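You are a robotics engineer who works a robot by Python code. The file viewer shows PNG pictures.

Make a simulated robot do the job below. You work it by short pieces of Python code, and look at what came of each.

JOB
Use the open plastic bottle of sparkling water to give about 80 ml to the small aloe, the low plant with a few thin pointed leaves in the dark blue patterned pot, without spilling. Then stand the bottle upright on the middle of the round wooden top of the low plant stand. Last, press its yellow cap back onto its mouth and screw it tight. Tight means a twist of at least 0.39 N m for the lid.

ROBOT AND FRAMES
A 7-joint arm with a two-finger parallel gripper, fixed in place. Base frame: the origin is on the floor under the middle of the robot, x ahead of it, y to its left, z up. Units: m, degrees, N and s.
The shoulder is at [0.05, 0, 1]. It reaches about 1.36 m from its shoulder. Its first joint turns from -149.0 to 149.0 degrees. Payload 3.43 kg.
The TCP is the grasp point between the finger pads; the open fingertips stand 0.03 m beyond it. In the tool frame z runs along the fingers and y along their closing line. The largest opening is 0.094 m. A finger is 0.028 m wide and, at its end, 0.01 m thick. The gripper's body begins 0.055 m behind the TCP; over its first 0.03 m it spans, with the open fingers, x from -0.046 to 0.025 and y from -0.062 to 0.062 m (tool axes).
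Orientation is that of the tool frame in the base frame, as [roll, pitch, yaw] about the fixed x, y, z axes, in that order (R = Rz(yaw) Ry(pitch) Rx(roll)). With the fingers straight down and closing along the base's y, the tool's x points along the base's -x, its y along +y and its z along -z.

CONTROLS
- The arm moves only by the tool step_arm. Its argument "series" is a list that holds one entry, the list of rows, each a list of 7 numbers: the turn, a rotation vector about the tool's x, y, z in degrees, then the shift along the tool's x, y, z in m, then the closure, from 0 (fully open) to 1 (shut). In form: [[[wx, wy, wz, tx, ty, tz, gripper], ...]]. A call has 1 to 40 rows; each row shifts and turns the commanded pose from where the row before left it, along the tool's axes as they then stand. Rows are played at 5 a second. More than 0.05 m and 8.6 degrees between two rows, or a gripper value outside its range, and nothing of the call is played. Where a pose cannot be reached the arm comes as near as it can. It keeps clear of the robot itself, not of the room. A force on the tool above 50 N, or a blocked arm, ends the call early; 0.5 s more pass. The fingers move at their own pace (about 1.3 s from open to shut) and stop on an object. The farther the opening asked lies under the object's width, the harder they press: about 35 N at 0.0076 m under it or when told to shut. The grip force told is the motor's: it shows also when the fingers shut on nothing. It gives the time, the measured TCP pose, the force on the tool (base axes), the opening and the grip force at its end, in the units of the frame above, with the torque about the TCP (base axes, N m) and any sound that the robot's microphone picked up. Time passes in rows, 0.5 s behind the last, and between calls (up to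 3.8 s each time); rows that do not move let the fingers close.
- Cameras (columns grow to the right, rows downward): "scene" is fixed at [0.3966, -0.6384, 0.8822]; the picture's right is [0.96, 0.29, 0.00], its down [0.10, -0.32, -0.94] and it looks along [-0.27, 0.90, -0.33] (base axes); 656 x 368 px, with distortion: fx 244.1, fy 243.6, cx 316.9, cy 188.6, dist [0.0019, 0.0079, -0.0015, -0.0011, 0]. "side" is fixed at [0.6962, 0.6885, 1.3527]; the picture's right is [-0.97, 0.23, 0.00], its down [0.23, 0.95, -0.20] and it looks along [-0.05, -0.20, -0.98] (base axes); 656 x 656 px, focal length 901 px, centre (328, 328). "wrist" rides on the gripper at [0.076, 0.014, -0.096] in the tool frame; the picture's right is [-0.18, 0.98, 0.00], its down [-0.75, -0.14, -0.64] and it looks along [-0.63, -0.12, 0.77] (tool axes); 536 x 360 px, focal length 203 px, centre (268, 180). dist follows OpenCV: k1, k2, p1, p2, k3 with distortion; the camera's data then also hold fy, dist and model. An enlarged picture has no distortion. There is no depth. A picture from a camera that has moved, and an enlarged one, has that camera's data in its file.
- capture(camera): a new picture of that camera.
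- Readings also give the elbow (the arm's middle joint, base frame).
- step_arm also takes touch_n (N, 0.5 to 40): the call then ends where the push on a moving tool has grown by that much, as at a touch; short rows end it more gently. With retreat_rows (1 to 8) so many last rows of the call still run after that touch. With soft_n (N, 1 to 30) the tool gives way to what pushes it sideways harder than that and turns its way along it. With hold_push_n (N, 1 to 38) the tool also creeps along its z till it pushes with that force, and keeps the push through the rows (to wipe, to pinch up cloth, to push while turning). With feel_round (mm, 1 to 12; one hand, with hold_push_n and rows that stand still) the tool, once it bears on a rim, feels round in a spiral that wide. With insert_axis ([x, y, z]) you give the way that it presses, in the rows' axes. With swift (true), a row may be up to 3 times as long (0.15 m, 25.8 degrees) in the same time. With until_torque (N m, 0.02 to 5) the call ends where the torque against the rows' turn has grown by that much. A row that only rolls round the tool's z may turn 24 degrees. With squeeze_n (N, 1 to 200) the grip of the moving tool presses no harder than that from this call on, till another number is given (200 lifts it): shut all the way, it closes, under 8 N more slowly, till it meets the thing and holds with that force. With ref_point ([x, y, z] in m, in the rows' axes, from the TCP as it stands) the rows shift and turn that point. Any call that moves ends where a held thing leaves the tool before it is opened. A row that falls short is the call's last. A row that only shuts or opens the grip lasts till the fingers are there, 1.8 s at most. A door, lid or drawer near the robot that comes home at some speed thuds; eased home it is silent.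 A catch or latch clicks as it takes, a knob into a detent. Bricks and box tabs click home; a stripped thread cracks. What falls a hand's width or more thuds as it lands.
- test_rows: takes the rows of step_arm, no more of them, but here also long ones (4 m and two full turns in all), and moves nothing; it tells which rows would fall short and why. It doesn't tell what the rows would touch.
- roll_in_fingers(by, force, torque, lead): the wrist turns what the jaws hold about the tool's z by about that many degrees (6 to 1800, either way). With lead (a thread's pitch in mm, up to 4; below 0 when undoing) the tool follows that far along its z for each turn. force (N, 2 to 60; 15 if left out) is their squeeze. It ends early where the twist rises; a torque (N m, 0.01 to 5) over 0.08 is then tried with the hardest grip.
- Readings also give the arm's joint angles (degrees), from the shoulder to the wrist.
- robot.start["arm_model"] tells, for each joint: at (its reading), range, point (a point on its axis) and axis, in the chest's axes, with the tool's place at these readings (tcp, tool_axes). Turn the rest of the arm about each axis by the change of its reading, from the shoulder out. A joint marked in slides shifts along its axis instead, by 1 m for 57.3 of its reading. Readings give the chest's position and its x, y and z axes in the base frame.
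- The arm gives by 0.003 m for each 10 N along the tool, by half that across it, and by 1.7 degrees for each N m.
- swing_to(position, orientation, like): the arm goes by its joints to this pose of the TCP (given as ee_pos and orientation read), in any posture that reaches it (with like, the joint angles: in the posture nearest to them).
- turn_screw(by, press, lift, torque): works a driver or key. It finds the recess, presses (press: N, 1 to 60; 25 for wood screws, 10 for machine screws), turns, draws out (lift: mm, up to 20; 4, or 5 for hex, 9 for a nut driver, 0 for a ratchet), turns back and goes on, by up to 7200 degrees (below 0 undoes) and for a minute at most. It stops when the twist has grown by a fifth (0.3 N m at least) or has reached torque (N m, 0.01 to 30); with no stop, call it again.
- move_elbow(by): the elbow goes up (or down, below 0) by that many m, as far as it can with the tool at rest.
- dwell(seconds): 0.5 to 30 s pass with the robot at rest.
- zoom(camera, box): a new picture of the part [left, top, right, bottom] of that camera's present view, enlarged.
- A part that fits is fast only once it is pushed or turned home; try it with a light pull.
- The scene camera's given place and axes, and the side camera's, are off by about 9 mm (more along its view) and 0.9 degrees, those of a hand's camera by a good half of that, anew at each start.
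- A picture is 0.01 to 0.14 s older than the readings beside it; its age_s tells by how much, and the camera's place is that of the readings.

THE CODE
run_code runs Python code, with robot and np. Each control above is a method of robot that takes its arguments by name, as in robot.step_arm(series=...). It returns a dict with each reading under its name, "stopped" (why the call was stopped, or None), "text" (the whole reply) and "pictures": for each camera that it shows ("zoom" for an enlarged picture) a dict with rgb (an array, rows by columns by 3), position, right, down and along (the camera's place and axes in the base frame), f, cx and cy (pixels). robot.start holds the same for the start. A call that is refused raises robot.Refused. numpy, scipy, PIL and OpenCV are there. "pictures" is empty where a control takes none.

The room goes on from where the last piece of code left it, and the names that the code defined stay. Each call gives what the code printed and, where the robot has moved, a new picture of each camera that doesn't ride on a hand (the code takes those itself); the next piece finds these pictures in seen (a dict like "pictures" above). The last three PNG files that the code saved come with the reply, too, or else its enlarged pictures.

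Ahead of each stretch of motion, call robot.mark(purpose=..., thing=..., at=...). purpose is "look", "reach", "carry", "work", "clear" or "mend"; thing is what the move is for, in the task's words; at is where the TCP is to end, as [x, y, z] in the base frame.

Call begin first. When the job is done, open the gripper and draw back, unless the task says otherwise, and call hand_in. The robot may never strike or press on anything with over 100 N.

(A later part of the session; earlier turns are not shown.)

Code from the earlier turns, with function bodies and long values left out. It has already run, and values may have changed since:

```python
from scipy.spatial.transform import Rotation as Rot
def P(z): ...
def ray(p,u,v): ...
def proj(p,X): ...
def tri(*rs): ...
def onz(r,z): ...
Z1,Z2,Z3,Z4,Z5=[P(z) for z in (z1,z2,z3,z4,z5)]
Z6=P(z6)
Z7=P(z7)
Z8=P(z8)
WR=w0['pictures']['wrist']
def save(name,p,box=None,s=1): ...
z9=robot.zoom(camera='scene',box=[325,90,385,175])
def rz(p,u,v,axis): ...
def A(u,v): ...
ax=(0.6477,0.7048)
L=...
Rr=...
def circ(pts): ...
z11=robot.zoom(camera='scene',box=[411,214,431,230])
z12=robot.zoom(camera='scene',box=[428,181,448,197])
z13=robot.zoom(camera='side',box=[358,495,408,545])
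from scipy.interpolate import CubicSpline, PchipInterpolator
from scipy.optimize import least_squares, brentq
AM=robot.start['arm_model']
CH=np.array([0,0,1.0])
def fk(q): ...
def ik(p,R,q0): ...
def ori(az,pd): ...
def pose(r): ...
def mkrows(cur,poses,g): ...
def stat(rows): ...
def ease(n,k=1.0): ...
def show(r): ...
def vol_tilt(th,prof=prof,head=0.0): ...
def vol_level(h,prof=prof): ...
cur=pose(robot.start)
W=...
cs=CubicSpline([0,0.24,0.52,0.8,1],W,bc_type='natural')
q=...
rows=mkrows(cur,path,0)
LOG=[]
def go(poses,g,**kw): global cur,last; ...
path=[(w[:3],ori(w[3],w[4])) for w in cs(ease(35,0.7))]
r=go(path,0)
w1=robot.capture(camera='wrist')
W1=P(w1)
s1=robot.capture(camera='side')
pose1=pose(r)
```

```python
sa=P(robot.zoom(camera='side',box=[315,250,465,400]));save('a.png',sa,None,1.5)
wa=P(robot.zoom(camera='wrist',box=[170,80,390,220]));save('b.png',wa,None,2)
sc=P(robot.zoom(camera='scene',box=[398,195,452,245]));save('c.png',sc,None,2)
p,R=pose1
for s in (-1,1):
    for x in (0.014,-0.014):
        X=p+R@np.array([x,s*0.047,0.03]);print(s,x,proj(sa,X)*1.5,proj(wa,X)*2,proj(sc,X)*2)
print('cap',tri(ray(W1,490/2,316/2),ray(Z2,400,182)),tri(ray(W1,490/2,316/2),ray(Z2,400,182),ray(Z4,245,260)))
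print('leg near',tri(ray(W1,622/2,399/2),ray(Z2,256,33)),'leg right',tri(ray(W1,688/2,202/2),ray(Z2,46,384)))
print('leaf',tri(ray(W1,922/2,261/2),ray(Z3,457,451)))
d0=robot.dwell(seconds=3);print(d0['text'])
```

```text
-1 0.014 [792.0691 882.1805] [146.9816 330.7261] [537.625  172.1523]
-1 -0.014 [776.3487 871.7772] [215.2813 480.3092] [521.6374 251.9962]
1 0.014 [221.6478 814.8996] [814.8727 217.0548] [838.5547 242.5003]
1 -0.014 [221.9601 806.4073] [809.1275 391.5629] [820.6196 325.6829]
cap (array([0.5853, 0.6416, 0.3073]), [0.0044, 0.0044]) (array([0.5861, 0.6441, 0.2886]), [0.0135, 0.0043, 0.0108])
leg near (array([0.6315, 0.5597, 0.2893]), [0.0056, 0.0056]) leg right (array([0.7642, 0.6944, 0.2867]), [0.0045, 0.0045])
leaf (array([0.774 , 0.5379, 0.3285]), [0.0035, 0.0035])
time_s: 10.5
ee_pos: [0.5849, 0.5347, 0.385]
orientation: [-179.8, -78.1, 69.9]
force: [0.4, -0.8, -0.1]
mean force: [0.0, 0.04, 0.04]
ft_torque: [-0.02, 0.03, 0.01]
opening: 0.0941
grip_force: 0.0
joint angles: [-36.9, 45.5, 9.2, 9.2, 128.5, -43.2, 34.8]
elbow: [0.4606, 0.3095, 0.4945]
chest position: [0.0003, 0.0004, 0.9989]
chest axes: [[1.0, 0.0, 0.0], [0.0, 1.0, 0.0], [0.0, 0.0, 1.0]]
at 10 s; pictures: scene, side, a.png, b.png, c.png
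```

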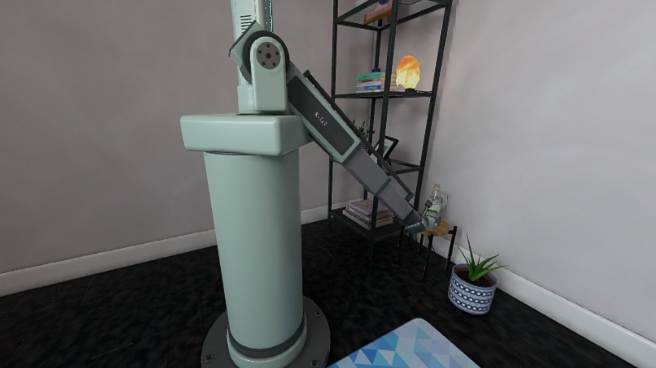

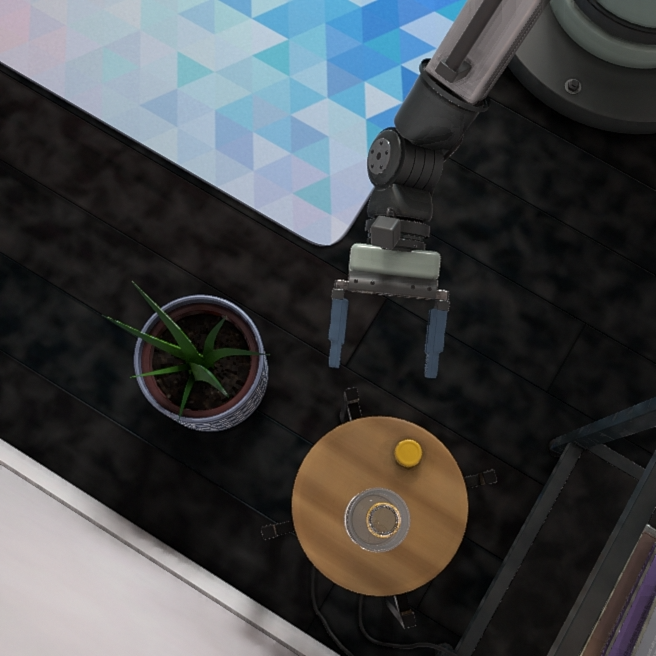

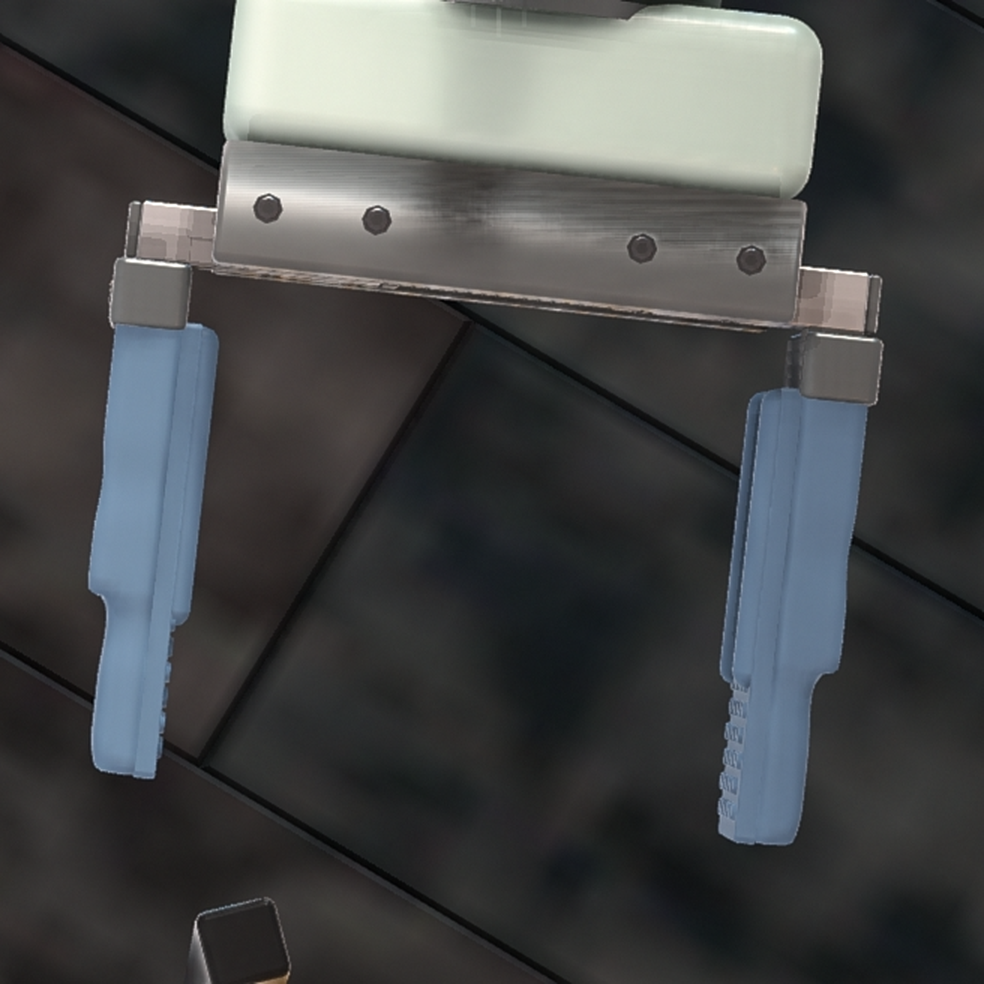

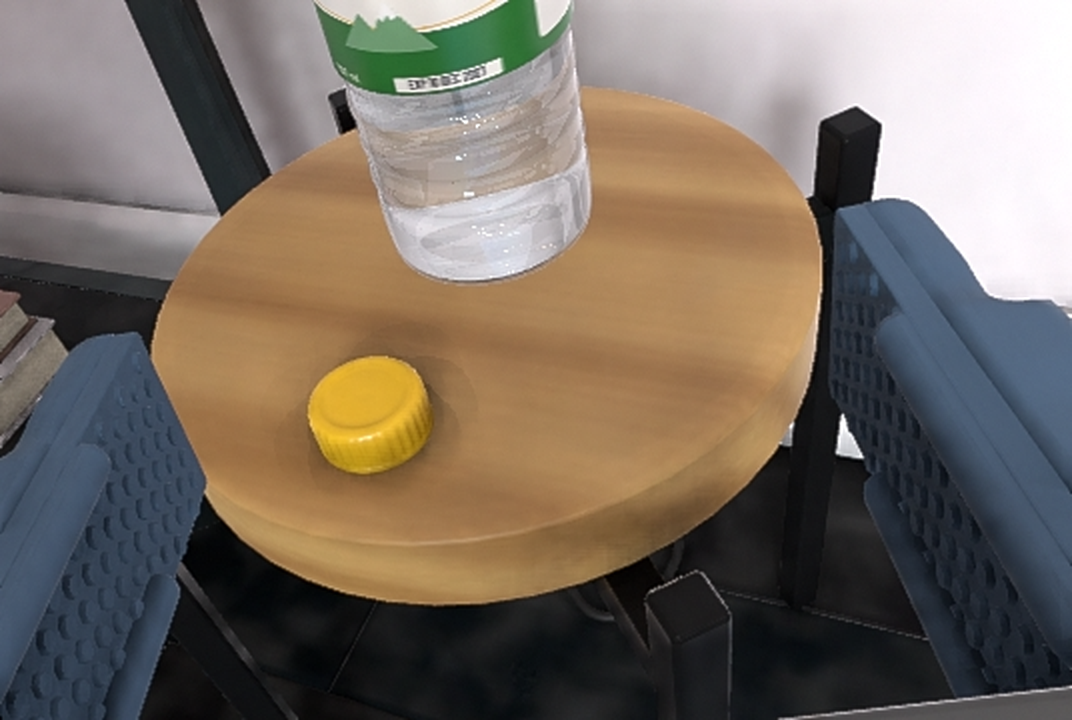

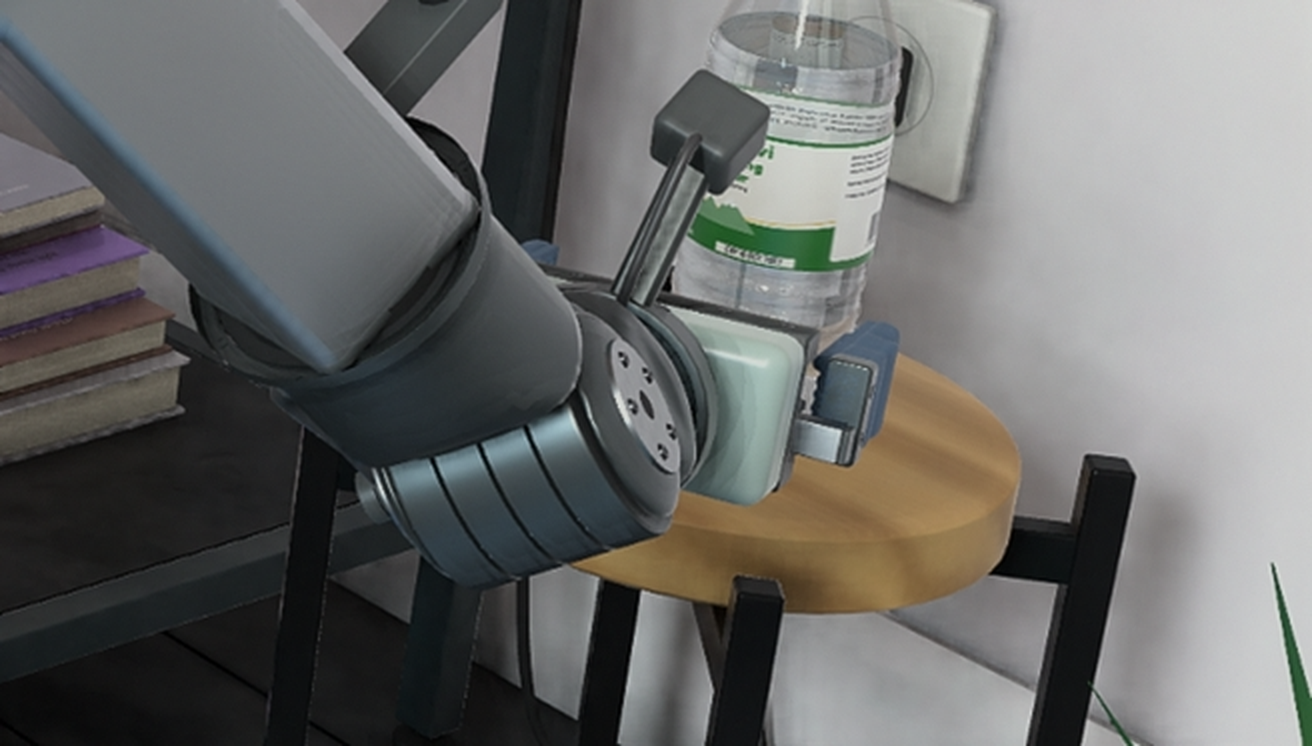

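```python
Z9=P(z9);pose0=pose(robot.start)
def corr(p,c,tp=None):
    # c: rotvec(3)+shift(3) in the camera's own axes
    M=np.c_[p['right'],p['down'],p['along']];M2=M@Rot.from_rotvec(c[:3]).as_matrix()
    q=dict(p);q['position']=np.array(p['position'])+M@c[3:];q['right'],q['down'],q['along']=M2.T;return q
OBS=[]  # cam, pic, name, uv, sigma(px in that picture), toolpose
def ob(cam,pic,name,u,v,s=1,sig=1.5,tp=None): OBS.append((cam,pic,name,np.array([u,v])/s,sig,tp))
TP={'f+t':[0.014,0.047,0.03],'f-t':[0.014,-0.047,0.03],'f+b':[-0.014,0.047,0.03],'f-b':[-0.014,-0.047,0.03],
    'o+t':[0.014,0.056,0.03],'o-t':[0.014,-0.056,0.03],'o-b':[-0.014,-0.056,0.03]}
ob('side',sa,'f+t',155,777,1.5,2,pose1);ob('side',sa,'f-t',735,842,1.5,2,pose1)
for n,q in zip(('f-t','f-b','f+t','f+b'),((136,335),(205,485),(836,210),(833,385))): ob('wrist',wa,n,*q,2,2.5,pose1)
for n,a,b in zip(('s0','s1','s2','s3'),((267,207),(376,219),(641,247),(751,259)),((827,487),(676,501),(359,531),(246,542))):
    ob('side',sa,n,*a,1.5,1,pose1);ob('wrist',W1,n,*b,2,0.7,pose1)
ob('scene',sc,'o+t',895,327,2,3,pose1);ob('scene',sc,'f-t',557,244,2,3,pose1)
ob('scene',Z9,'o-t',573,580,2,3,pose0);ob('scene',Z9,'o-b',611,583,2,3,pose0)
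WP={'cap':[.587,.641,.3],'mouth':[.647,.705,.5],'legA':[.5,.69,.29],'legB':[.635,.554,.29],'legC':[.77,.69,.29],'legD':[.633,.827,.29],
    'l1':[.764,.422,.27],'l2':[.854,.535,.23],'l3':[.898,.466,.25],'l4':[.777,.532,.33],'l5':[.72,.487,.29],'l6':[.858,.37,.33],'l7':[.91,.389,.28]}
for n,a,b in [('cap',(245,260),(400,182)),('mouth',(341,39),(338,353)),('legA',(141,242),(603,243)),('legB',(309,328),(256,33)),('legC',(447,280),(46,384)),('legD',(271,204),(402,607))]:
    ob('scene',Z4,n,*a);ob('side',Z2,n,*b)
for n,(a,b) in zip(['l1','l2','l3','l4','l5','l6','l7'],[((287,114),(446,185)),((339,103),(289,538)),((408,131),(131,384)),((285,19),(457,451)),((238,58),(591,311)),((418,105),(139,70)),((457,149),(40,181))]):
    ob('scene',Z6,n,*a,1,2);ob('side',Z3,n,*b,1,3)
ob('wrist',wa,'cap',367,398,2,1);ob('wrist',wa,'legB',686,605,2,1);ob('wrist',wa,'legC',850,125,2,1);ob('wrist',W1,'l4',922,261,2,0.7)
ob('wrist',WR,'cap',531,418,2,1.5)
def solve(verbose=True):
    global CC,WPs,SC
    names=list(WP)
    def unpack(x):
        cc={'side':x[0:6],'scene':x[6:12],'wrist':x[12:18]};s=x[18:22]
        tp=dict(TP);tp.update({'s0':[s[0],s[2],s[1]],'s1':[s[0],s[3],s[1]],'s2':[s[0],-s[3],s[1]],'s3':[s[0],-s[2],s[1]]})
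        return cc,tp,{n:x[22+3*i:25+3*i] for i,n in enumerate(names)}
    def f(x,pr=False):
        cc,tp,wp=unpack(x);res=[]
        for cam,pic,n,uv,sig,tpose in OBS:
            X=wp[n] if n in wp else tpose[0]+tpose[1]@np.array(tp[n])
            pc=corr(pic,cc[cam]);e=proj(pc,X)-uv
            dist=np.linalg.norm(X-pc['position']);s2=np.hypot(sig,0.0004*pic['f']/dist if (cam=='wrist')==(n in wp) else 0)
            res+=list(e/s2)
            if pr: print(cam,n,e.round(1),(e*dist/pic['f']*1000).round(1),'mm')
        for k,(a,b) in {'side':(0.9,0.009),'scene':(0.9,0.009),'wrist':(0.5,0.004)}.items():
            res+=list(cc[k][:3]/np.radians(a*0.7))+list(cc[k][3:]/(b*np.array([.7,.7,1.3])))
        zs=[wp[n][2] for n in('legA','legB','legC','legD')];res+=list((zs-np.mean(zs))/0.0007)
        res+=list(EXTRA(wp))
        return np.array(res)
    x0=np.r_[np.zeros(18),0.02,-0.065,0.04,0.022,np.concatenate([WP[n] for n in names])]
    s=least_squares(f,x0,loss='soft_l1',x_scale=0.01);CC,tp,WPs=unpack(s.x);SC=s.x[18:22]
    if verbose: f(s.x,True)
    for k in CC: print(k,np.degrees(CC[k][:3]),CC[k][3:])
    print('screws',SC)
    for n in WPs: print(n,WPs[n])
EXTRA=lambda wp:[]
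solve()
def C(p,cam): return corr(p,CC[cam])
```

```text
side f+t [ 0.5 -0.8] [ 0.1 -0.2] mm
side f-t [-4.  -1.9] [-1.  -0.5] mm
wrist f-t [ 3.  -2.8] [ 0.9 -0.8] mm
wrist f-b [ 4.3 -0.8] [ 1.4 -0.3] mm
wrist f+t [-1.5 -0.5] [-0.4 -0.1] mm
wrist f+b [-3.5  2.8] [-1.1  0.9] mm
side s0 [0.5 0. ] [0.1 0. ] mm
wrist s0 [0. 0.] [0. 0.] mm
side s1 [ 0.4 -0. ] [ 0.1 -0. ] mm
wrist s1 [0.  0.1] [0. 0.] mm
side s2 [0.3 0.6] [0.1 0.1] mm
wrist s2 [0. 0.] [0. 0.] mm
side s3 [-0.3  0.5] [-0.1  0.1] mm
wrist s3 [-0.1 -0.2] [-0.  -0.1] mm
scene o+t [-0.2 -1.9] [-0.1 -1.4] mm
scene f-t [ 0.9 -0.5] [ 0.7 -0.4] mm
scene o-t [-3.9 -1.3] [-4.9 -1.7] mm
scene o-b [-0.7 -1.5] [-0.9 -2. ] mm
scene cap [0.4 0.1] [0.4 0.1] mm
side cap [-0.4  0.3] [-0.2  0.2] mm
scene mouth [-0.4 -0.1] [-0.4 -0.1] mm
side mouth [-0.2  0. ] [-0.1  0. ] mm
scene legA [0.8 0.7] [0.9 0.7] mm
side legA [0.4 0. ] [0.2 0. ] mm
scene legB [ 0.2 -0. ] [ 0.2 -0. ] mm
side legB [1.2 0.6] [0.6 0.3] mm
scene legC [-0.3  0.3] [-0.3  0.4] mm
side legC [-0.  -0.3] [-0.  -0.1] mm
scene legD [1.9 0.5] [2.1 0.5] mm
side legD [ 0.6 -0. ] [ 0.3 -0. ] mm
scene l1 [-1.7 -0.1] [-2.3 -0.1] mm
side l1 [-1.3 -0.1] [-0.5 -0. ] mm
scene l2 [-0.2 -0. ] [-0.3 -0. ] mm
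side l2 [-0.2 -0. ] [-0.1 -0. ] mm
scene l3 [-0.2  0. ] [-0.3  0. ] mm
side l3 [-0.2 -0. ] [-0.1 -0. ] mm
scene l4 [-0.8 -0.3] [-1.1 -0.5] mm
side l4 [-1.9 -1. ] [-0.6 -0.4] mm
scene l5 [-4.8 -0.2] [-6.4 -0.3] mm
side l5 [-1.8 -0. ] [-0.6 -0. ] mm
scene l6 [-0.  0.] [-0.  0.] mm
side l6 [-0. -0.] [-0. -0.] mm
scene l7 [ 0.9 -0.1] [ 1.2 -0.1] mm
side l7 [0.9 0.1] [0.3 0. ] mm
wrist cap [-0.6  0.3] [-0.3  0.1] mm
wrist legB [0.8 0.3] [0.3 0.1] mm
wrist legC [-0.1 -0.6] [-0.  -0.5] mm
wrist l4 [-0.2 -0. ] [-0.2 -0. ] mm
wrist cap [-2.7  1.3] [-9.   4.2] mm
side [-0.3664  0.5902  0.3895] [0.0013 0.0004 0.0059]
scene [ 0.6837  0.0703 -0.1342] [-0.0043 -0.0072  0.0105]
wrist [ 0.0616 -0.3771  0.0935] [ 0.0001 -0.0004  0.0047]
screws [ 0.0247 -0.0637  0.0391  0.0215]
cap [0.5807 0.6501 0.3013]
mouth [0.64   0.7116 0.5001]
legA [0.4943 0.6988 0.2838]
legB [0.6261 0.5664 0.2838]
legC [0.7588 0.6991 0.2835]
legD [0.6257 0.8324 0.2838]
l1 [0.7523 0.4359 0.2672]
l2 [0.8409 0.546  0.2282]
l3 [0.8844 0.4775 0.2449]
l4 [0.7658 0.5426 0.3284]
l5 [0.7103 0.4996 0.2921]
l6 [0.845  0.3842 0.3294]
l7 [0.8962 0.4016 0.2772]
at 10 s; pictures: none, as the robot has not moved
```

```python
def fitcircle(obs,x0):
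    # obs: list of (pic,[uv]); horizontal circle
    def f(x):
        r=[]
        for p,uvs in obs:
            for uv in uvs:
                o,d=ray(p,*uv);X=onz((o,d),x[2]);n=X[:2]-x[:2];L=np.linalg.norm(n);n=n/L
                t=np.array([-n[1],n[0],0]);m=np.cross(d,t);m/=np.linalg.norm(m)
                r.append((L-x[3])*abs(m[:2]@n))
        return np.array(r)*1000
    s=least_squares(f,x0,x_scale=0.01);return s.x,s.fun.round(1)
Z2c,Z3c,Z8c,Z4c,Z6c,Z7c,wac=C(Z2,'side'),C(Z3,'side'),C(Z8,'side'),C(Z4,'scene'),C(Z6,'scene'),C(Z7,'scene'),C(wa,'wrist')
print('stand',fitcircle([(Z2c,[(106,318),(550,318),(328,92),(328,545)]),(wac,[(300,54*1.0) for _ in []]+[(410/1,125),(300,44),(215,272),(80,165),(135,88),(340,234)])],[0.626,0.699,0.288,0.102]))
print('pot rim',fitcircle([(Z3c,[(146,324),(570,324),(358,116),(358,532)]),(Z6c,[(228,165),(408,222),(270,143),(355,168)])],[0.81,0.46,0.18,0.085]))
print('soil',tri(ray(Z6c,312,208),ray(Z3c,355,350)))
print('body',circ([onz(ray(Z8c,*q),0.42)[:2] for q in [(124,455),(456,455),(295,292),(295,617)]]))
print('ring',circ([onz(ray(Z8c,*q),0.484)[:2] for q in [(234,455),(406,455),(320,366),(320,543)]]))
print('mouth in',circ([onz(ray(Z8c,*q),0.49)[:2] for q in [(263,455),(381,455),(322,391),(322,519)]]))
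ax=(0.6405,0.7116)
for l,r_ in zip(L,Rr): print(rz(Z7c,*A(*l),ax),rz(Z7c,*A(*r_),ax))
print('water centre',rz(Z7c,*A(362,400),ax))
W1c=C(W1,'wrist')
for l,r_ in [((449,90),(567,70)),((482,180),(576,160)),((498,240),(582,228))]: print(rz(W1c,l[0]/2,l[1]/2,ax),rz(W1c,r_[0]/2,r_[1]/2,ax))
wl=P(robot.zoom(camera='wrist',box=[205,0,295,60]));save('a.png',wl,None,2)
```

```text
stand (array([0.6266, 0.6997, 0.2868, 0.1015]), array([-0.2,  0.6,  0.4,  0.1, -0.2,  0.2,  0.1, -1.3,  0.5, -0.1]))
pot rim (array([0.8044, 0.4584, 0.1627, 0.0857]), array([-0.1,  0.5, -0.2, -0.2, -0.6,  0.7,  1.3, -1.3]))
soil (array([0.8099, 0.4649, 0.1358]), [0.0005, 0.0005])
body (array([0.6412, 0.7123]), np.float64(0.0324294933772621))
ring (array([0.6395, 0.7121]), np.float64(0.016025969640704643))
mouth in (array([0.6395, 0.7121]), np.float64(0.011218676241674939))
(0.0122, 0.5004) (-0.013, 0.5011)
(0.012, 0.4946) (-0.014, 0.4952)
(0.015, 0.4885) (-0.0161, 0.4888)
(0.0154, 0.4839) (-0.0168, 0.4855)
(0.0119, 0.4787) (-0.0136, 0.48)
(0.0122, 0.4752) (-0.0138, 0.4759)
(0.0196, 0.4534) (-0.0207, 0.4566)
(0.0283, 0.4322) (-0.0286, 0.4363)
(0.0303, 0.4243) (-0.0313, 0.4287)
(0.0305, 0.4129) (-0.0322, 0.4173)
(0.031, 0.3986) (-0.0332, 0.3965)
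(0.0308, 0.3503) (-0.0332, 0.3527)
(0.03, 0.3209) (-0.0328, 0.3224)
(0.03, 0.296) (-0.033, 0.2992)
(0.0283, 0.2876) (-0.0325, 0.2917)
water centre (-0.0004, 0.4276)
(0.0326, 0.4034) (-0.0324, 0.3983)
(0.0297, 0.3511) (-0.0317, 0.3493)
(0.0314, 0.3057) (-0.0305, 0.2992)
at 10 s; pictures: a.png
```

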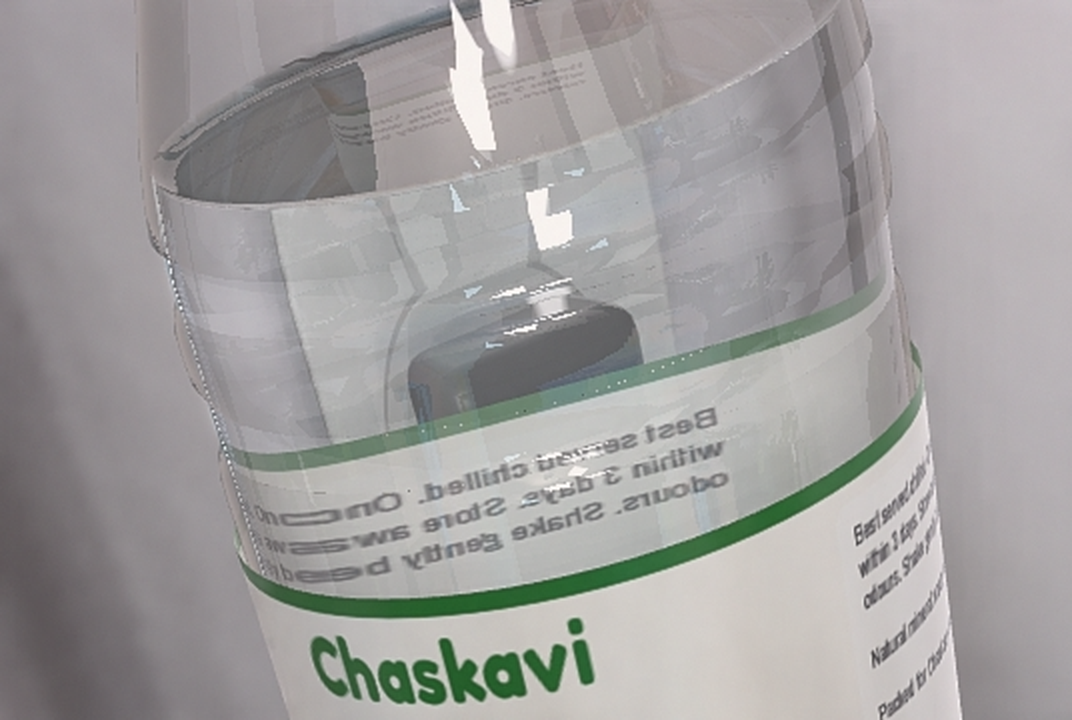

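```python
def lin(a,b,n,k=1.0):
    rv=Rot.from_matrix(b[1]@a[1].T).as_rotvec()
    return [(a[0]+(b[0]-a[0])*u,Rot.from_rotvec(rv*u).as_matrix()@a[1]) for u in ease(n,k)]
G=(np.array([0.640,0.712,0.369]),ori(71,10))
robot.mark(purpose='reach',thing='open plastic bottle of sparkling water',at=list(G[0]))
r=go(lin(cur,G,11,0.8),0)
pose2=pose(r)
s2=P(robot.zoom(camera='side',box=[305,440,455,590]));save('a.png',s2,None,1.5)
W2=P(robot.capture(camera='wrist'));save('b.png',W2,None,2)
sc2=P(robot.zoom(camera='scene',box=[408,180,462,240]));save('c.png',sc2,None,2)
```

```text
rows (11, np.float64(0.28391559050510357), np.float64(0.02362160749191223))
{'stopped': None, 'time_s': 13.2, 'ee_pos': [0.6386, 0.7126, 0.3681], 'orientation': [-179.3, -80.0, 70.4], 'force': [0.3, 1.6, 0.9], 'ft_torque': [0.0, 0.03, -0.01], 'opening': 0.0941, 'grip_force': 0.0, 'joint angles': [-45.0, 51.2, 13.0, 13.0, 133.8, -37.0, 35.0]}
err vs cmd [-0.0014  0.0006 -0.0009] [0.0402 0.1147 0.0894]
at 13 s; pictures: scene, side, a.png, b.png, c.png
```

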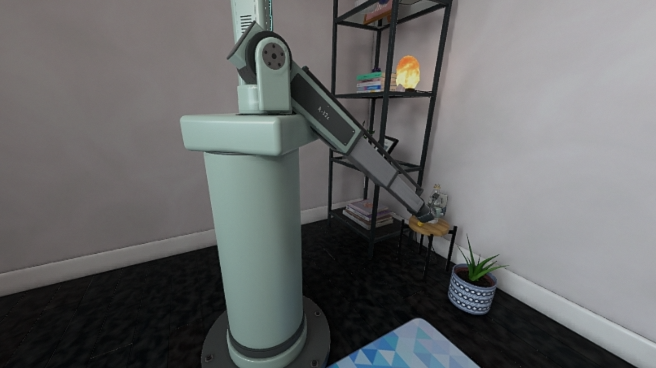

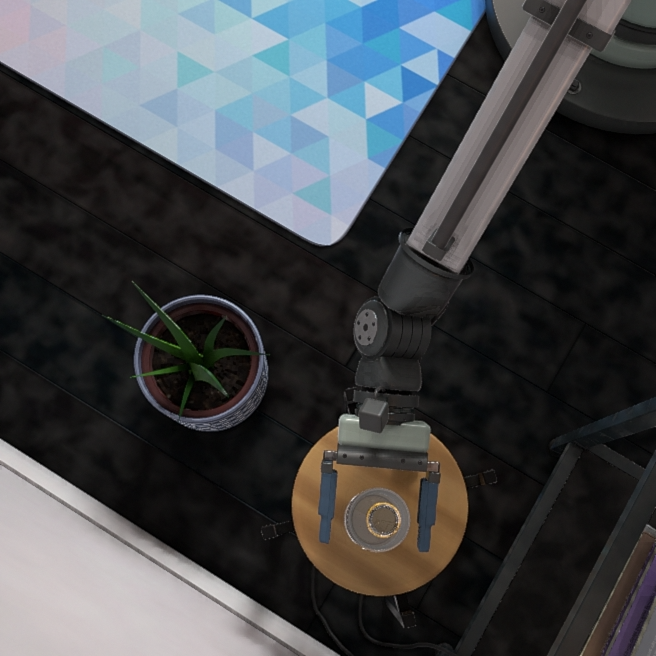

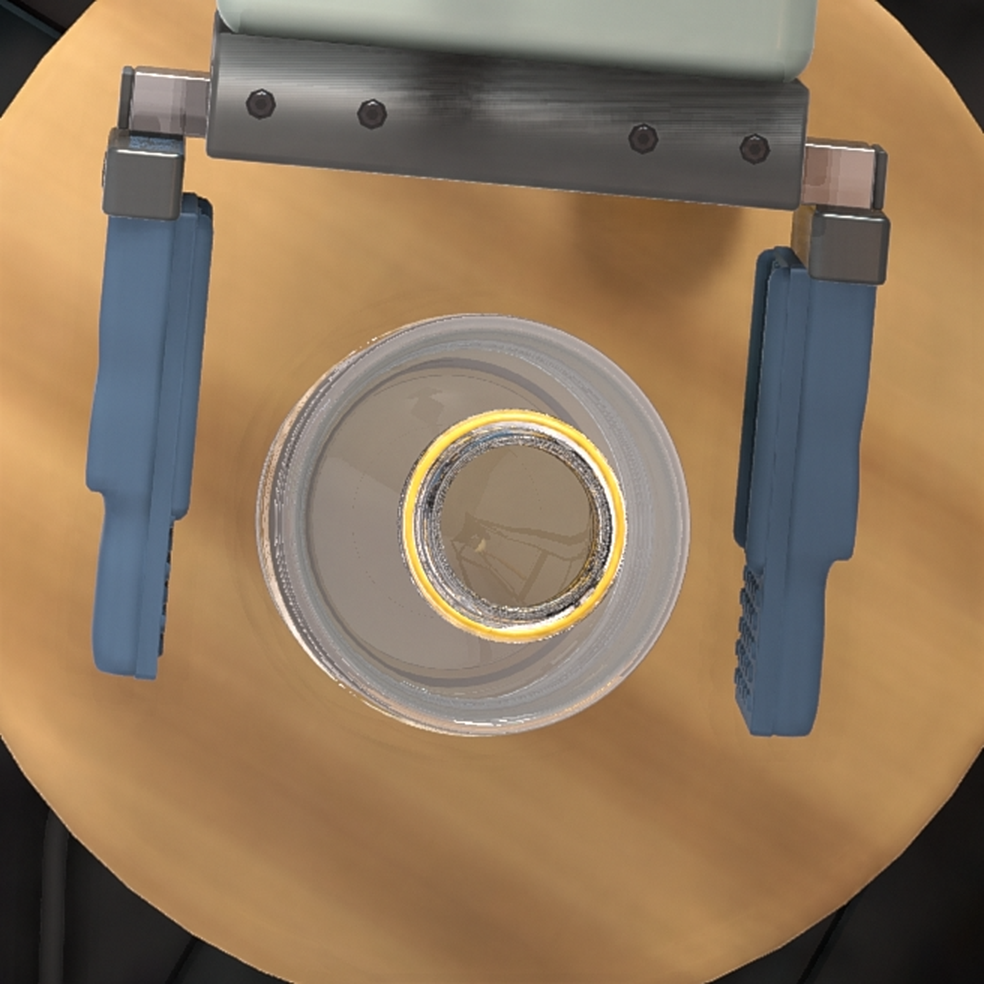

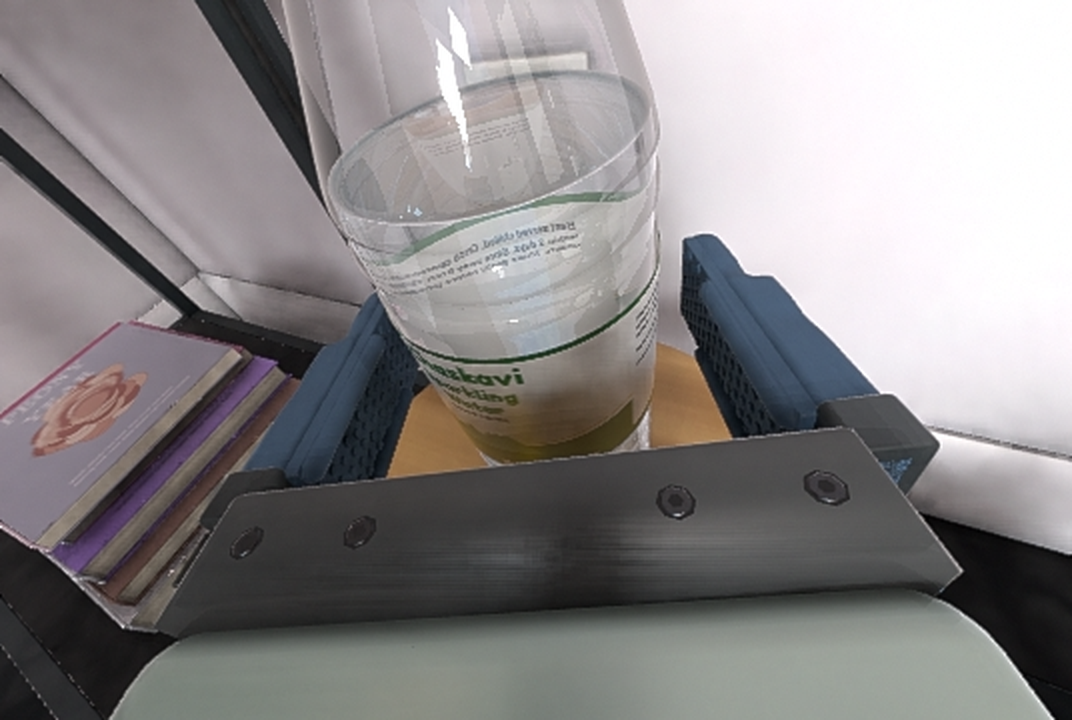

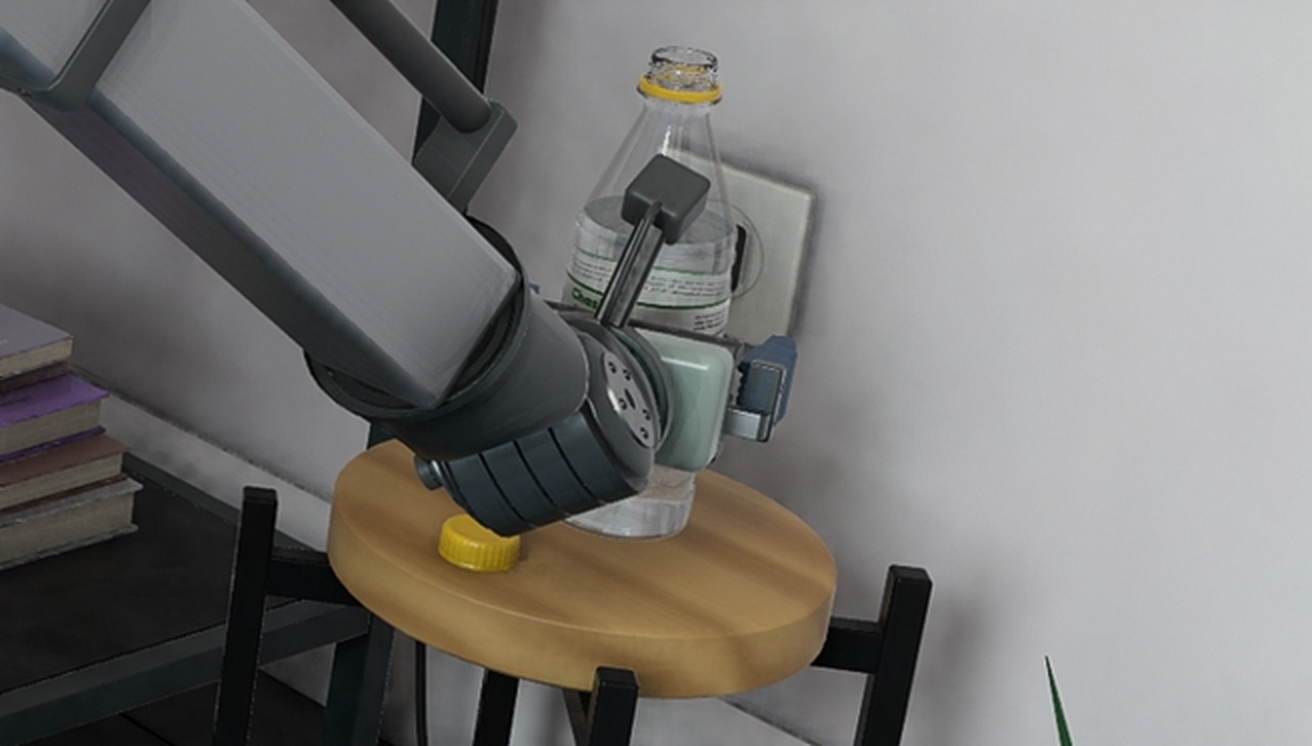

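```python
r=go([cur],1,squeeze_n=18)
r=go([cur]*2,1)
pose3=pose(r)
W3=P(robot.capture(camera='wrist'))
s3=P(robot.zoom(camera='side',box=[305,440,455,590]));save('a.png',s3,None,1)
assert 0.055<r['opening']<0.075
robot.mark(purpose='carry',thing='open plastic bottle of sparkling water',at=[0.642,0.69,0.42])
r=go(lin(cur,(np.array([0.640,0.702,0.41]),cur[1]),6),1)
d1=robot.dwell(seconds=4);print(d1['text'])
W4=P(robot.capture(camera='wrist'));save('b.png',W4,None,2);pose4=pose(d1)
s4=P(robot.zoom(camera='side',box=[305,440,455,590]));save('c.png',s4,None,1)
```

```text
rows (1, np.float64(0.0), np.float64(0.0))
{'stopped': None, 'time_s': 14.9, 'ee_pos': [0.6388, 0.7125, 0.3684], 'orientation': [-179.1, -79.9, 70.3], 'force': [0.1, 0.3, -0.3], 'ft_torque': [0.0, 0.01, 0.01], 'opening': 0.066, 'grip_force': 17.1, 'joint angles': [-45.0, 51.2, 13.0, 13.0, 133.7, -37.0, 35.0]}
err vs cmd [-0.0012  0.0005 -0.0006] [-0.0423  0.1813  0.1862]
rows (2, np.float64(0.0), np.float64(0.0))
{'stopped': None, 'time_s': 15.4, 'ee_pos': [0.6387, 0.7125, 0.3684], 'orientation': [-179.1, -79.9, 70.3], 'force': [-0.4, -0.1, 0.4], 'ft_torque': [0.03, 0.07, -0.02], 'opening': 0.0659, 'grip_force': 16.3, 'joint angles': [-45.0, 51.2, 13.0, 13.0, 133.7, -37.1, 35.1]}
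err vs cmd [-0.0013  0.0005 -0.0006] [-0.0423  0.1813  0.1862]
rows (6, np.float64(0.0), np.float64(0.01015971562956003))
{'stopped': None, 'time_s': 17.0, 'ee_pos': [0.6398, 0.7019, 0.41], 'orientation': [-179.3, -79.9, 70.6], 'force': [0.1, -0.2, -4.0], 'ft_torque': [-0.02, 0.03, 0.0], 'opening': 0.0659, 'grip_force': 16.3, 'joint angles': [-44.4, 53.1, 12.1, 12.1, 131.2, -36.0, 37.8]}
err vs cmd [-0.0002 -0.0001  0.    ] [-0.0543  0.1482  0.2893]
time_s: 21.0
ee_pos: [0.6398, 0.702, 0.41]
orientation: [-179.4, -79.9, 70.5]
force: [0.4, 0.9, -4.6]
mean force: [-0.08, 0.03, -4.16]
ft_torque: [0.02, -0.01, 0.0]
opening: 0.0659
grip_force: 16.7
joint angles: [-44.4, 53.0, 12.1, 12.1, 131.2, -36.1, 37.7]
elbow: [0.5203, 0.459, 0.5085]
chest position: [0.0004, 0.0005, 0.9989]
chest axes: [[1.0, 0.0, -0.0001], [0.0, 1.0, -0.0001], [0.0001, 0.0001, 1.0]]
at 21 s; pictures: scene, side, a.png, b.png, c.png
```

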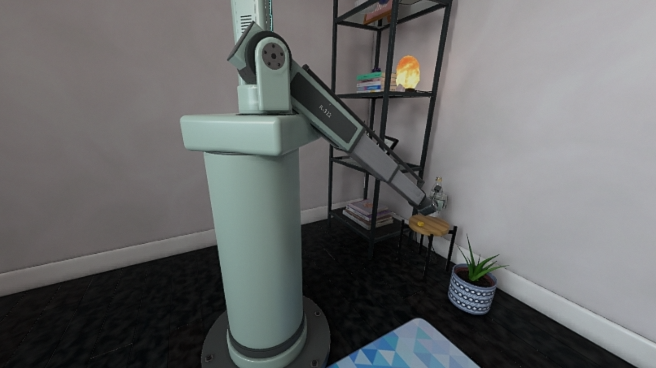

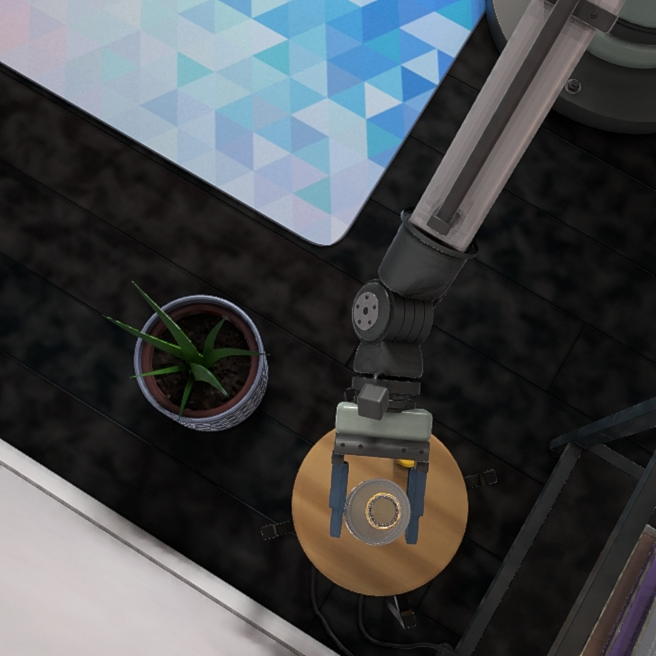

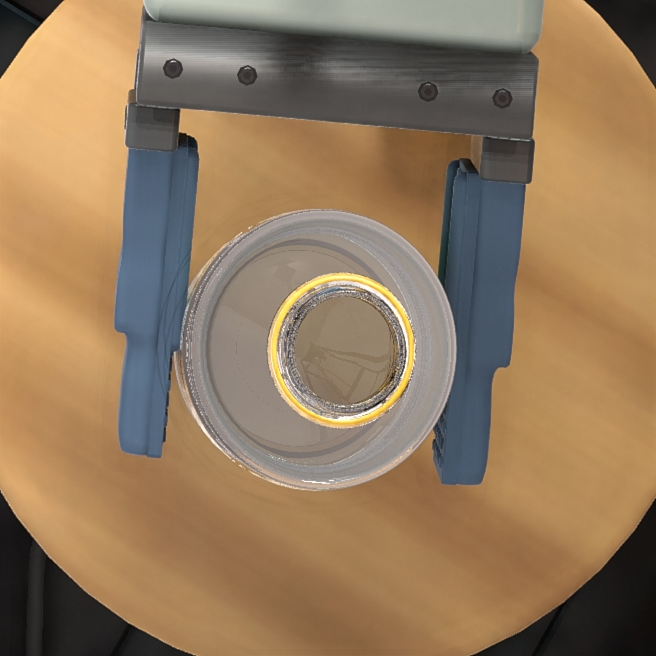

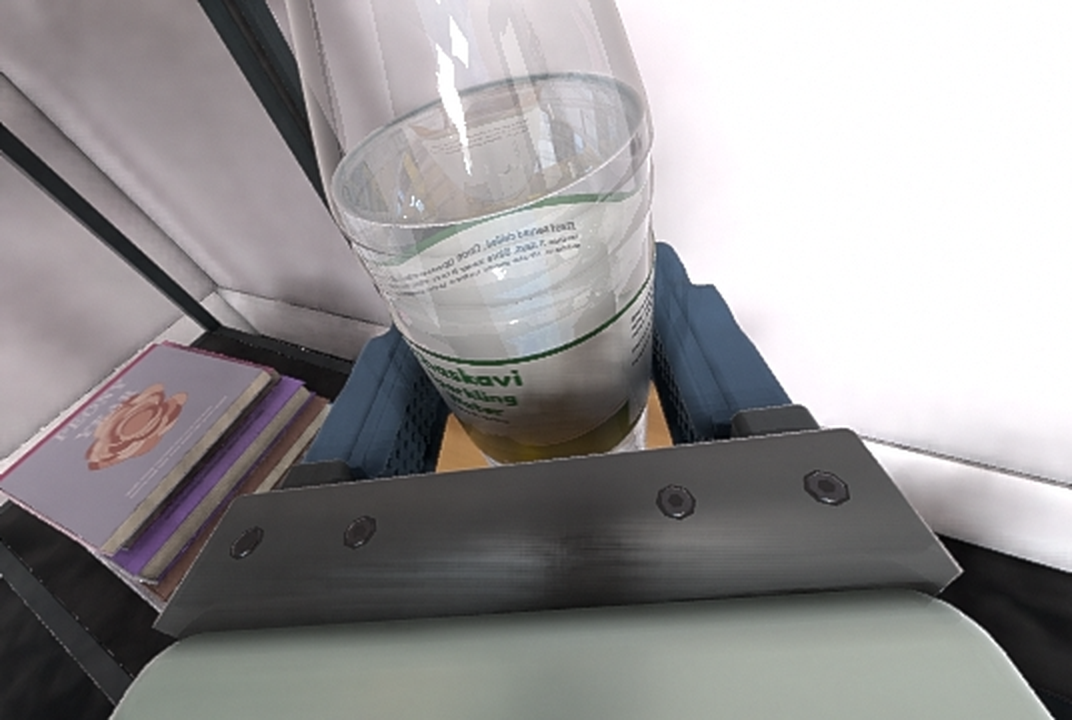

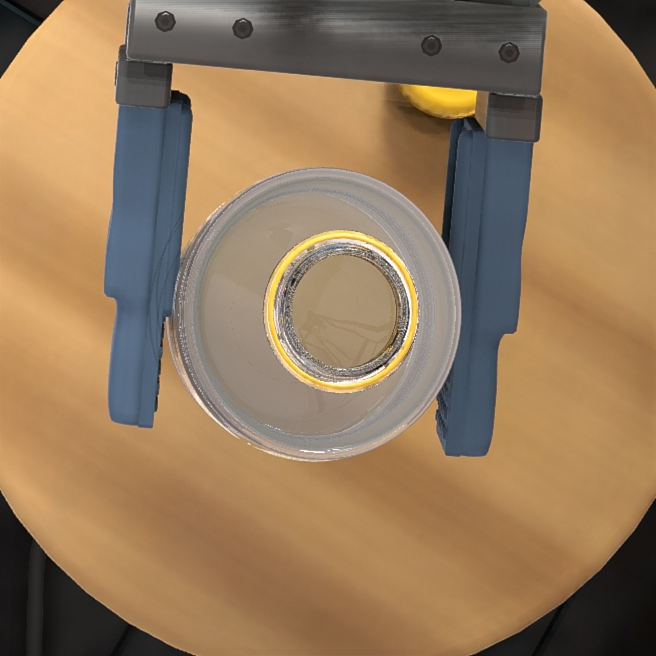

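```python
Rg=ori(71,10)
AXT=Rg.T@np.array([0,0,1.0])            # bottle axis in tool frame
FWT=Rg.T@np.array([np.cos(np.radians(71)),np.sin(np.radians(71)),0])
MOUTH_T=AXT*0.1316;LIP_T=MOUTH_T+0.0125*FWT;BASE_T=-AXT*0.081
POT=np.array([0.8048,0.459]);AZ=71
DIR=np.array([np.cos(np.radians(AZ)),np.sin(np.radians(AZ)),0])
def pourpose(th,along,z):
    R=ori(AZ,10+th);lip=np.r_[POT,z]-along*DIR
    return lip-R@LIP_T,R
base=np.array([0.808,0.463,0.145]);leafpts=[]
for n in ('l1','l2','l3','l4','l5','l6','l7'):
    t=WPs[n]
    for u in np.linspace(0,1,15):
        for e in (1,1.8): leafpts.append(np.r_[base[:2]+(t[:2]-base[:2])*u**e,base[2]+(t[2]-base[2])*u])
leafpts=np.array(leafpts)
aa=np.linspace(0,2*np.pi,60)
potpts=np.array([[POT[0]+0.087*np.cos(a),POT[1]+0.087*np.sin(a),z] for a in aa for z in (0.172,0.14,0.1)])
standpts=np.array([[0.6265+rr*np.cos(a),0.6995+rr*np.sin(a),0.288] for a in aa for rr in (0.102,0.07,0.03)]+[WPs[n] for n in ('legA','legB','legC','cap')])
oprof=np.array([(0,0.033),(0.135,0.033),(0.147,0.029),(0.189,0.0135),(0.196,0.017),(0.201,0.016),(0.2126,0.0135)])
def clear(p,R,pts):
    a=R@AXT;b=p+R@BASE_T;d=pts-b;s=d@a;rad=np.linalg.norm(d-np.outer(s,a),axis=1)
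    ss=np.linspace(0,0.2126,50);rr=np.interp(ss,*oprof.T)
    db=np.sqrt((s[:,None]-ss)**2+np.maximum(rad[:,None]-rr,0)**2).min()
    l=(pts-p)@R
    def box(lo,hi): return np.linalg.norm(np.maximum(np.maximum(np.array(lo)-l,l-np.array(hi)),0),axis=1).min()
    dh=min(box([-.046,-.062,-.24],[.035,.062,-.055]),box([-.014,-.05,-.055],[.014,.05,.03]),box([.03,-.005,-.135],[.105,.035,-.085]))
    return round(float(min(db,dh)),3)
e=pourpose(62,0.052,0.232)
Wc=np.array([[*cur[0],0],[0.642,0.60,0.425,1],[0.672,0.42,0.385,14],[0.72,0.305,0.27,40],[*e[0],62]])
cs2=CubicSpline([0,0.2,0.52,0.8,1],Wc,bc_type='natural')
path=[(w[:3],ori(AZ,10+w[3])) for w in cs2(ease(32,0.9))]
q=np.array(last['joint angles'])
for p,R in path:
    q=ik(p,R,q);print(p,q.round(0),clear(p,R,leafpts),clear(p,R,potpts),clear(p,R,standpts))
for th,al,z in [(70,0.047,0.215),(76,0.045,0.207),(82,0.045,0.205),(86,0.045,0.205)]:
    p,R=pourpose(th,al,z);q=ik(p,R,q);print(th,p,q.round(0),clear(p,R,leafpts),clear(p,R,potpts))
rows=mkrows(cur,path,1);print(stat(rows));print(robot.test_rows(series=[rows])['text'])
```

```text
[0.64   0.6992 0.4106] [-44.  53.  12.  12. 131. -36.  37.] 0.12 0.232 0.042
[0.64   0.6939 0.4116] [-44.  53.  12.  12. 131. -36.  38.] 0.119 0.23 0.043
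[0.6399 0.6863 0.4132] [-44.  53.  12.  12. 131. -37.  38.] 0.117 0.227 0.044
[0.6399 0.6766 0.4151] [-43.  53.  12.  12. 130. -37.  38.] 0.114 0.223 0.046
[0.6399 0.6648 0.4172] [-42.  52.  11.  11. 129. -38.  38.] 0.111 0.218 0.045
[0.6401 0.6511 0.4196] [-41.  52.  11.  11. 129. -38.  39.] 0.108 0.213 0.046
[0.6404 0.6356 0.4218] [-41.  52.  11.  11. 127. -39.  39.] 0.106 0.208 0.049
[0.641  0.6183 0.4237] [-39.  52.  11.  11. 126. -40.  40.] 0.105 0.202 0.054
[0.6421 0.5991 0.425 ] [-38.  51.  10.  10. 124. -40.  41.] 0.101 0.196 0.056
[0.6437 0.5782 0.4253] [-37.  51.  10.  10. 122. -41.  42.] 0.087 0.19 0.055
[0.646  0.5557 0.4243] [-35.  51.  10.  10. 120. -42.  43.] 0.073 0.184 0.056
[0.649  0.5319 0.4217] [-33.  50.   9.   9. 117. -42.  45.] 0.061 0.177 0.057
[0.6528 0.5071 0.4173] [-31.  50.   9.   9. 114. -43.  47.] 0.051 0.169 0.063
[0.6575 0.4818 0.4108] [-29.  50.   9.   9. 110. -43.  49.] 0.046 0.16 0.079
[0.6629 0.4562 0.402 ] [-27.  49.   9.   9. 105. -43.  51.] 0.051 0.149 0.1
[0.669  0.431  0.3908] [-25.  49.   9.   9. 101. -43.  54.] 0.066 0.137 0.126
[0.6759 0.4064 0.377 ] [-23.  49.   9.   9.  95. -43.  57.] 0.07 0.125 0.141
[0.6834 0.383  0.3611] [-21.  49.   9.   9.  90. -42.  60.] 0.077 0.113 0.156
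[0.6911 0.3616 0.3436] [-19.  49.   9.   9.  84. -41.  63.] 0.085 0.104 0.169
[0.6989 0.3428 0.3252] [-18.  49.  10.  10.  77. -41.  67.] 0.089 0.101 0.184
[0.7064 0.327  0.3066] [-17.  49.  10.  10.  71. -40.  72.] 0.088 0.102 0.198
[0.7134 0.3144 0.2883] [-16.  49.  10.  10.  65. -39.  76.] 0.083 0.103 0.212
[0.7197 0.3053 0.2708] [-16.  49.  11.  11.  58. -38.  81.] 0.078 0.098 0.22
[0.7253 0.2995 0.2545] [-16.  49.  11.  11.  52. -38.  86.] 0.073 0.09 0.218
[0.7303 0.2961 0.2395] [-17.  49.  11.  11.  46. -38.  91.] 0.062 0.079 0.216
[0.7346 0.2945 0.226 ] [-17.  49.  12.  12.  40. -38.  96.] 0.05 0.067 0.214
[0.7383 0.2938 0.214 ] [-18.  49.  12.  12.  35. -38. 100.] 0.04 0.055 0.214
[0.7414 0.2937 0.2037] [-18.  49.  12.  12.  31. -38. 104.] 0.035 0.044 0.215
[0.744  0.2939 0.1951] [-19.  49.  13.  13.  28. -39. 107.] 0.034 0.035 0.216
[0.746  0.2941 0.1884] [-19.  49.  13.  13.  25. -39. 110.] 0.033 0.028 0.217
[0.7474 0.2943 0.1838] [-19.  49.  13.  13.  23. -39. 111.] 0.033 0.024 0.219
[0.7481 0.2944 0.1813] [-19.  49.  13.  13.  22. -40. 112.] 0.033 0.021 0.219
70 [0.7478 0.2936 0.1817] [-21.  50.  13.  13.  11. -44. 122.] 0.03 0.014
76 [0.7476 0.2929 0.1873] [-22.  51.  13.  13.   4. -48. 128.] 0.028 0.013
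82 [0.7472 0.2916 0.1991] [-23.  52.  13.  13.  -2. -53. 133.] 0.027 0.016
86 [0.7471 0.2915 0.2083] [-24.  52.  14.  14.  -5. -57. 136.] 0.022 0.02
(32, np.float64(4.167947446171725), np.float64(0.029220478989988575))
every row is in reach
at 21 s; pictures: scene, side
```

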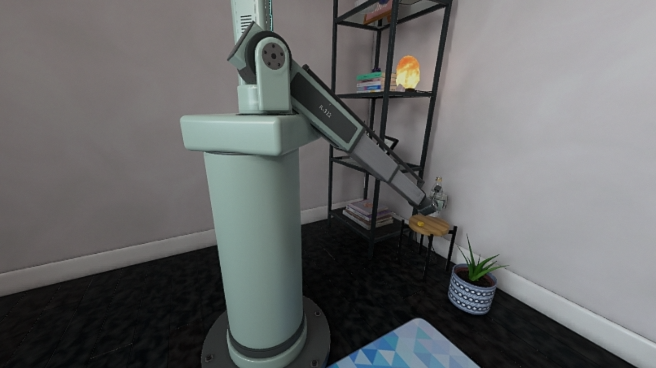

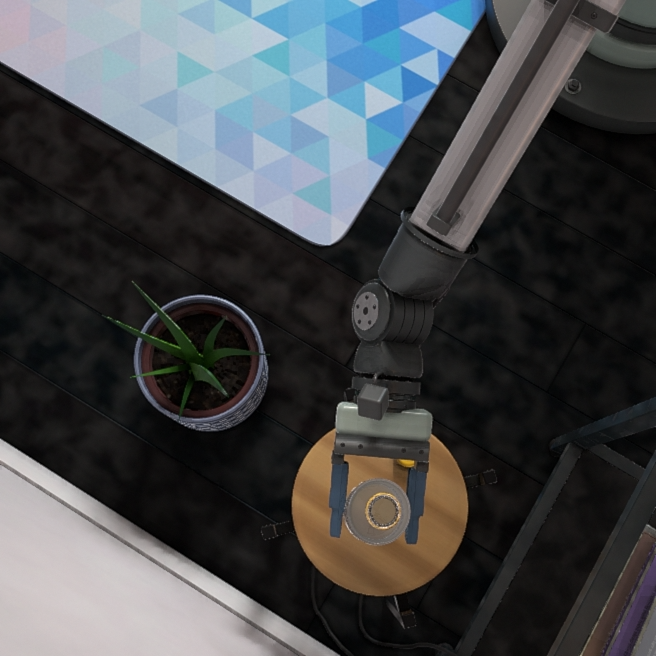

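```python
robot.mark(purpose='carry',thing='open plastic bottle of sparkling water',at=[float(v) for v in path[-1][0]])
r=go(path,1)
def looks(tag=''):
    global sp,cp,wp_
    sp=P(robot.zoom(camera='side',box=[120,220,300,420]));save('a.png',sp,None,1.3)
    cp=P(robot.zoom(camera='scene',box=[440,245,520,320]));save('b.png',cp,None,2)
    wp_=P(robot.capture(camera='wrist'));save('c.png',wp_,None,2)
looks()
p,R=pose(r)
print('mouth pred',proj(C(sp,'side'),p+R@MOUTH_T)*1.3,proj(C(cp,'scene'),p+R@MOUTH_T)*2)
```

```text
rows (32, np.float64(4.167947446171725), np.float64(0.029220478989988575))
{'stopped': None, 'time_s': 28.0, 'ee_pos': [0.7489, 0.2943, 0.1815], 'orientation': [180.0, -18.0, 70.9], 'force': [-0.4, 1.1, -4.6], 'ft_torque': [-0.05, -0.02, 0.02], 'opening': 0.0656, 'grip_force': 17.0, 'joint angles': [-19.2, 48.8, 13.0, 13.0, 22.4, -39.6, 112.1]}
err vs cmd [ 0.0008 -0.0001  0.0002] [-0.  -0.  -0.1]
mouth pred [362.508  352.4745] [627.316  214.4615]
at 28 s; pictures: scene, side, a.png, b.png, c.png
```

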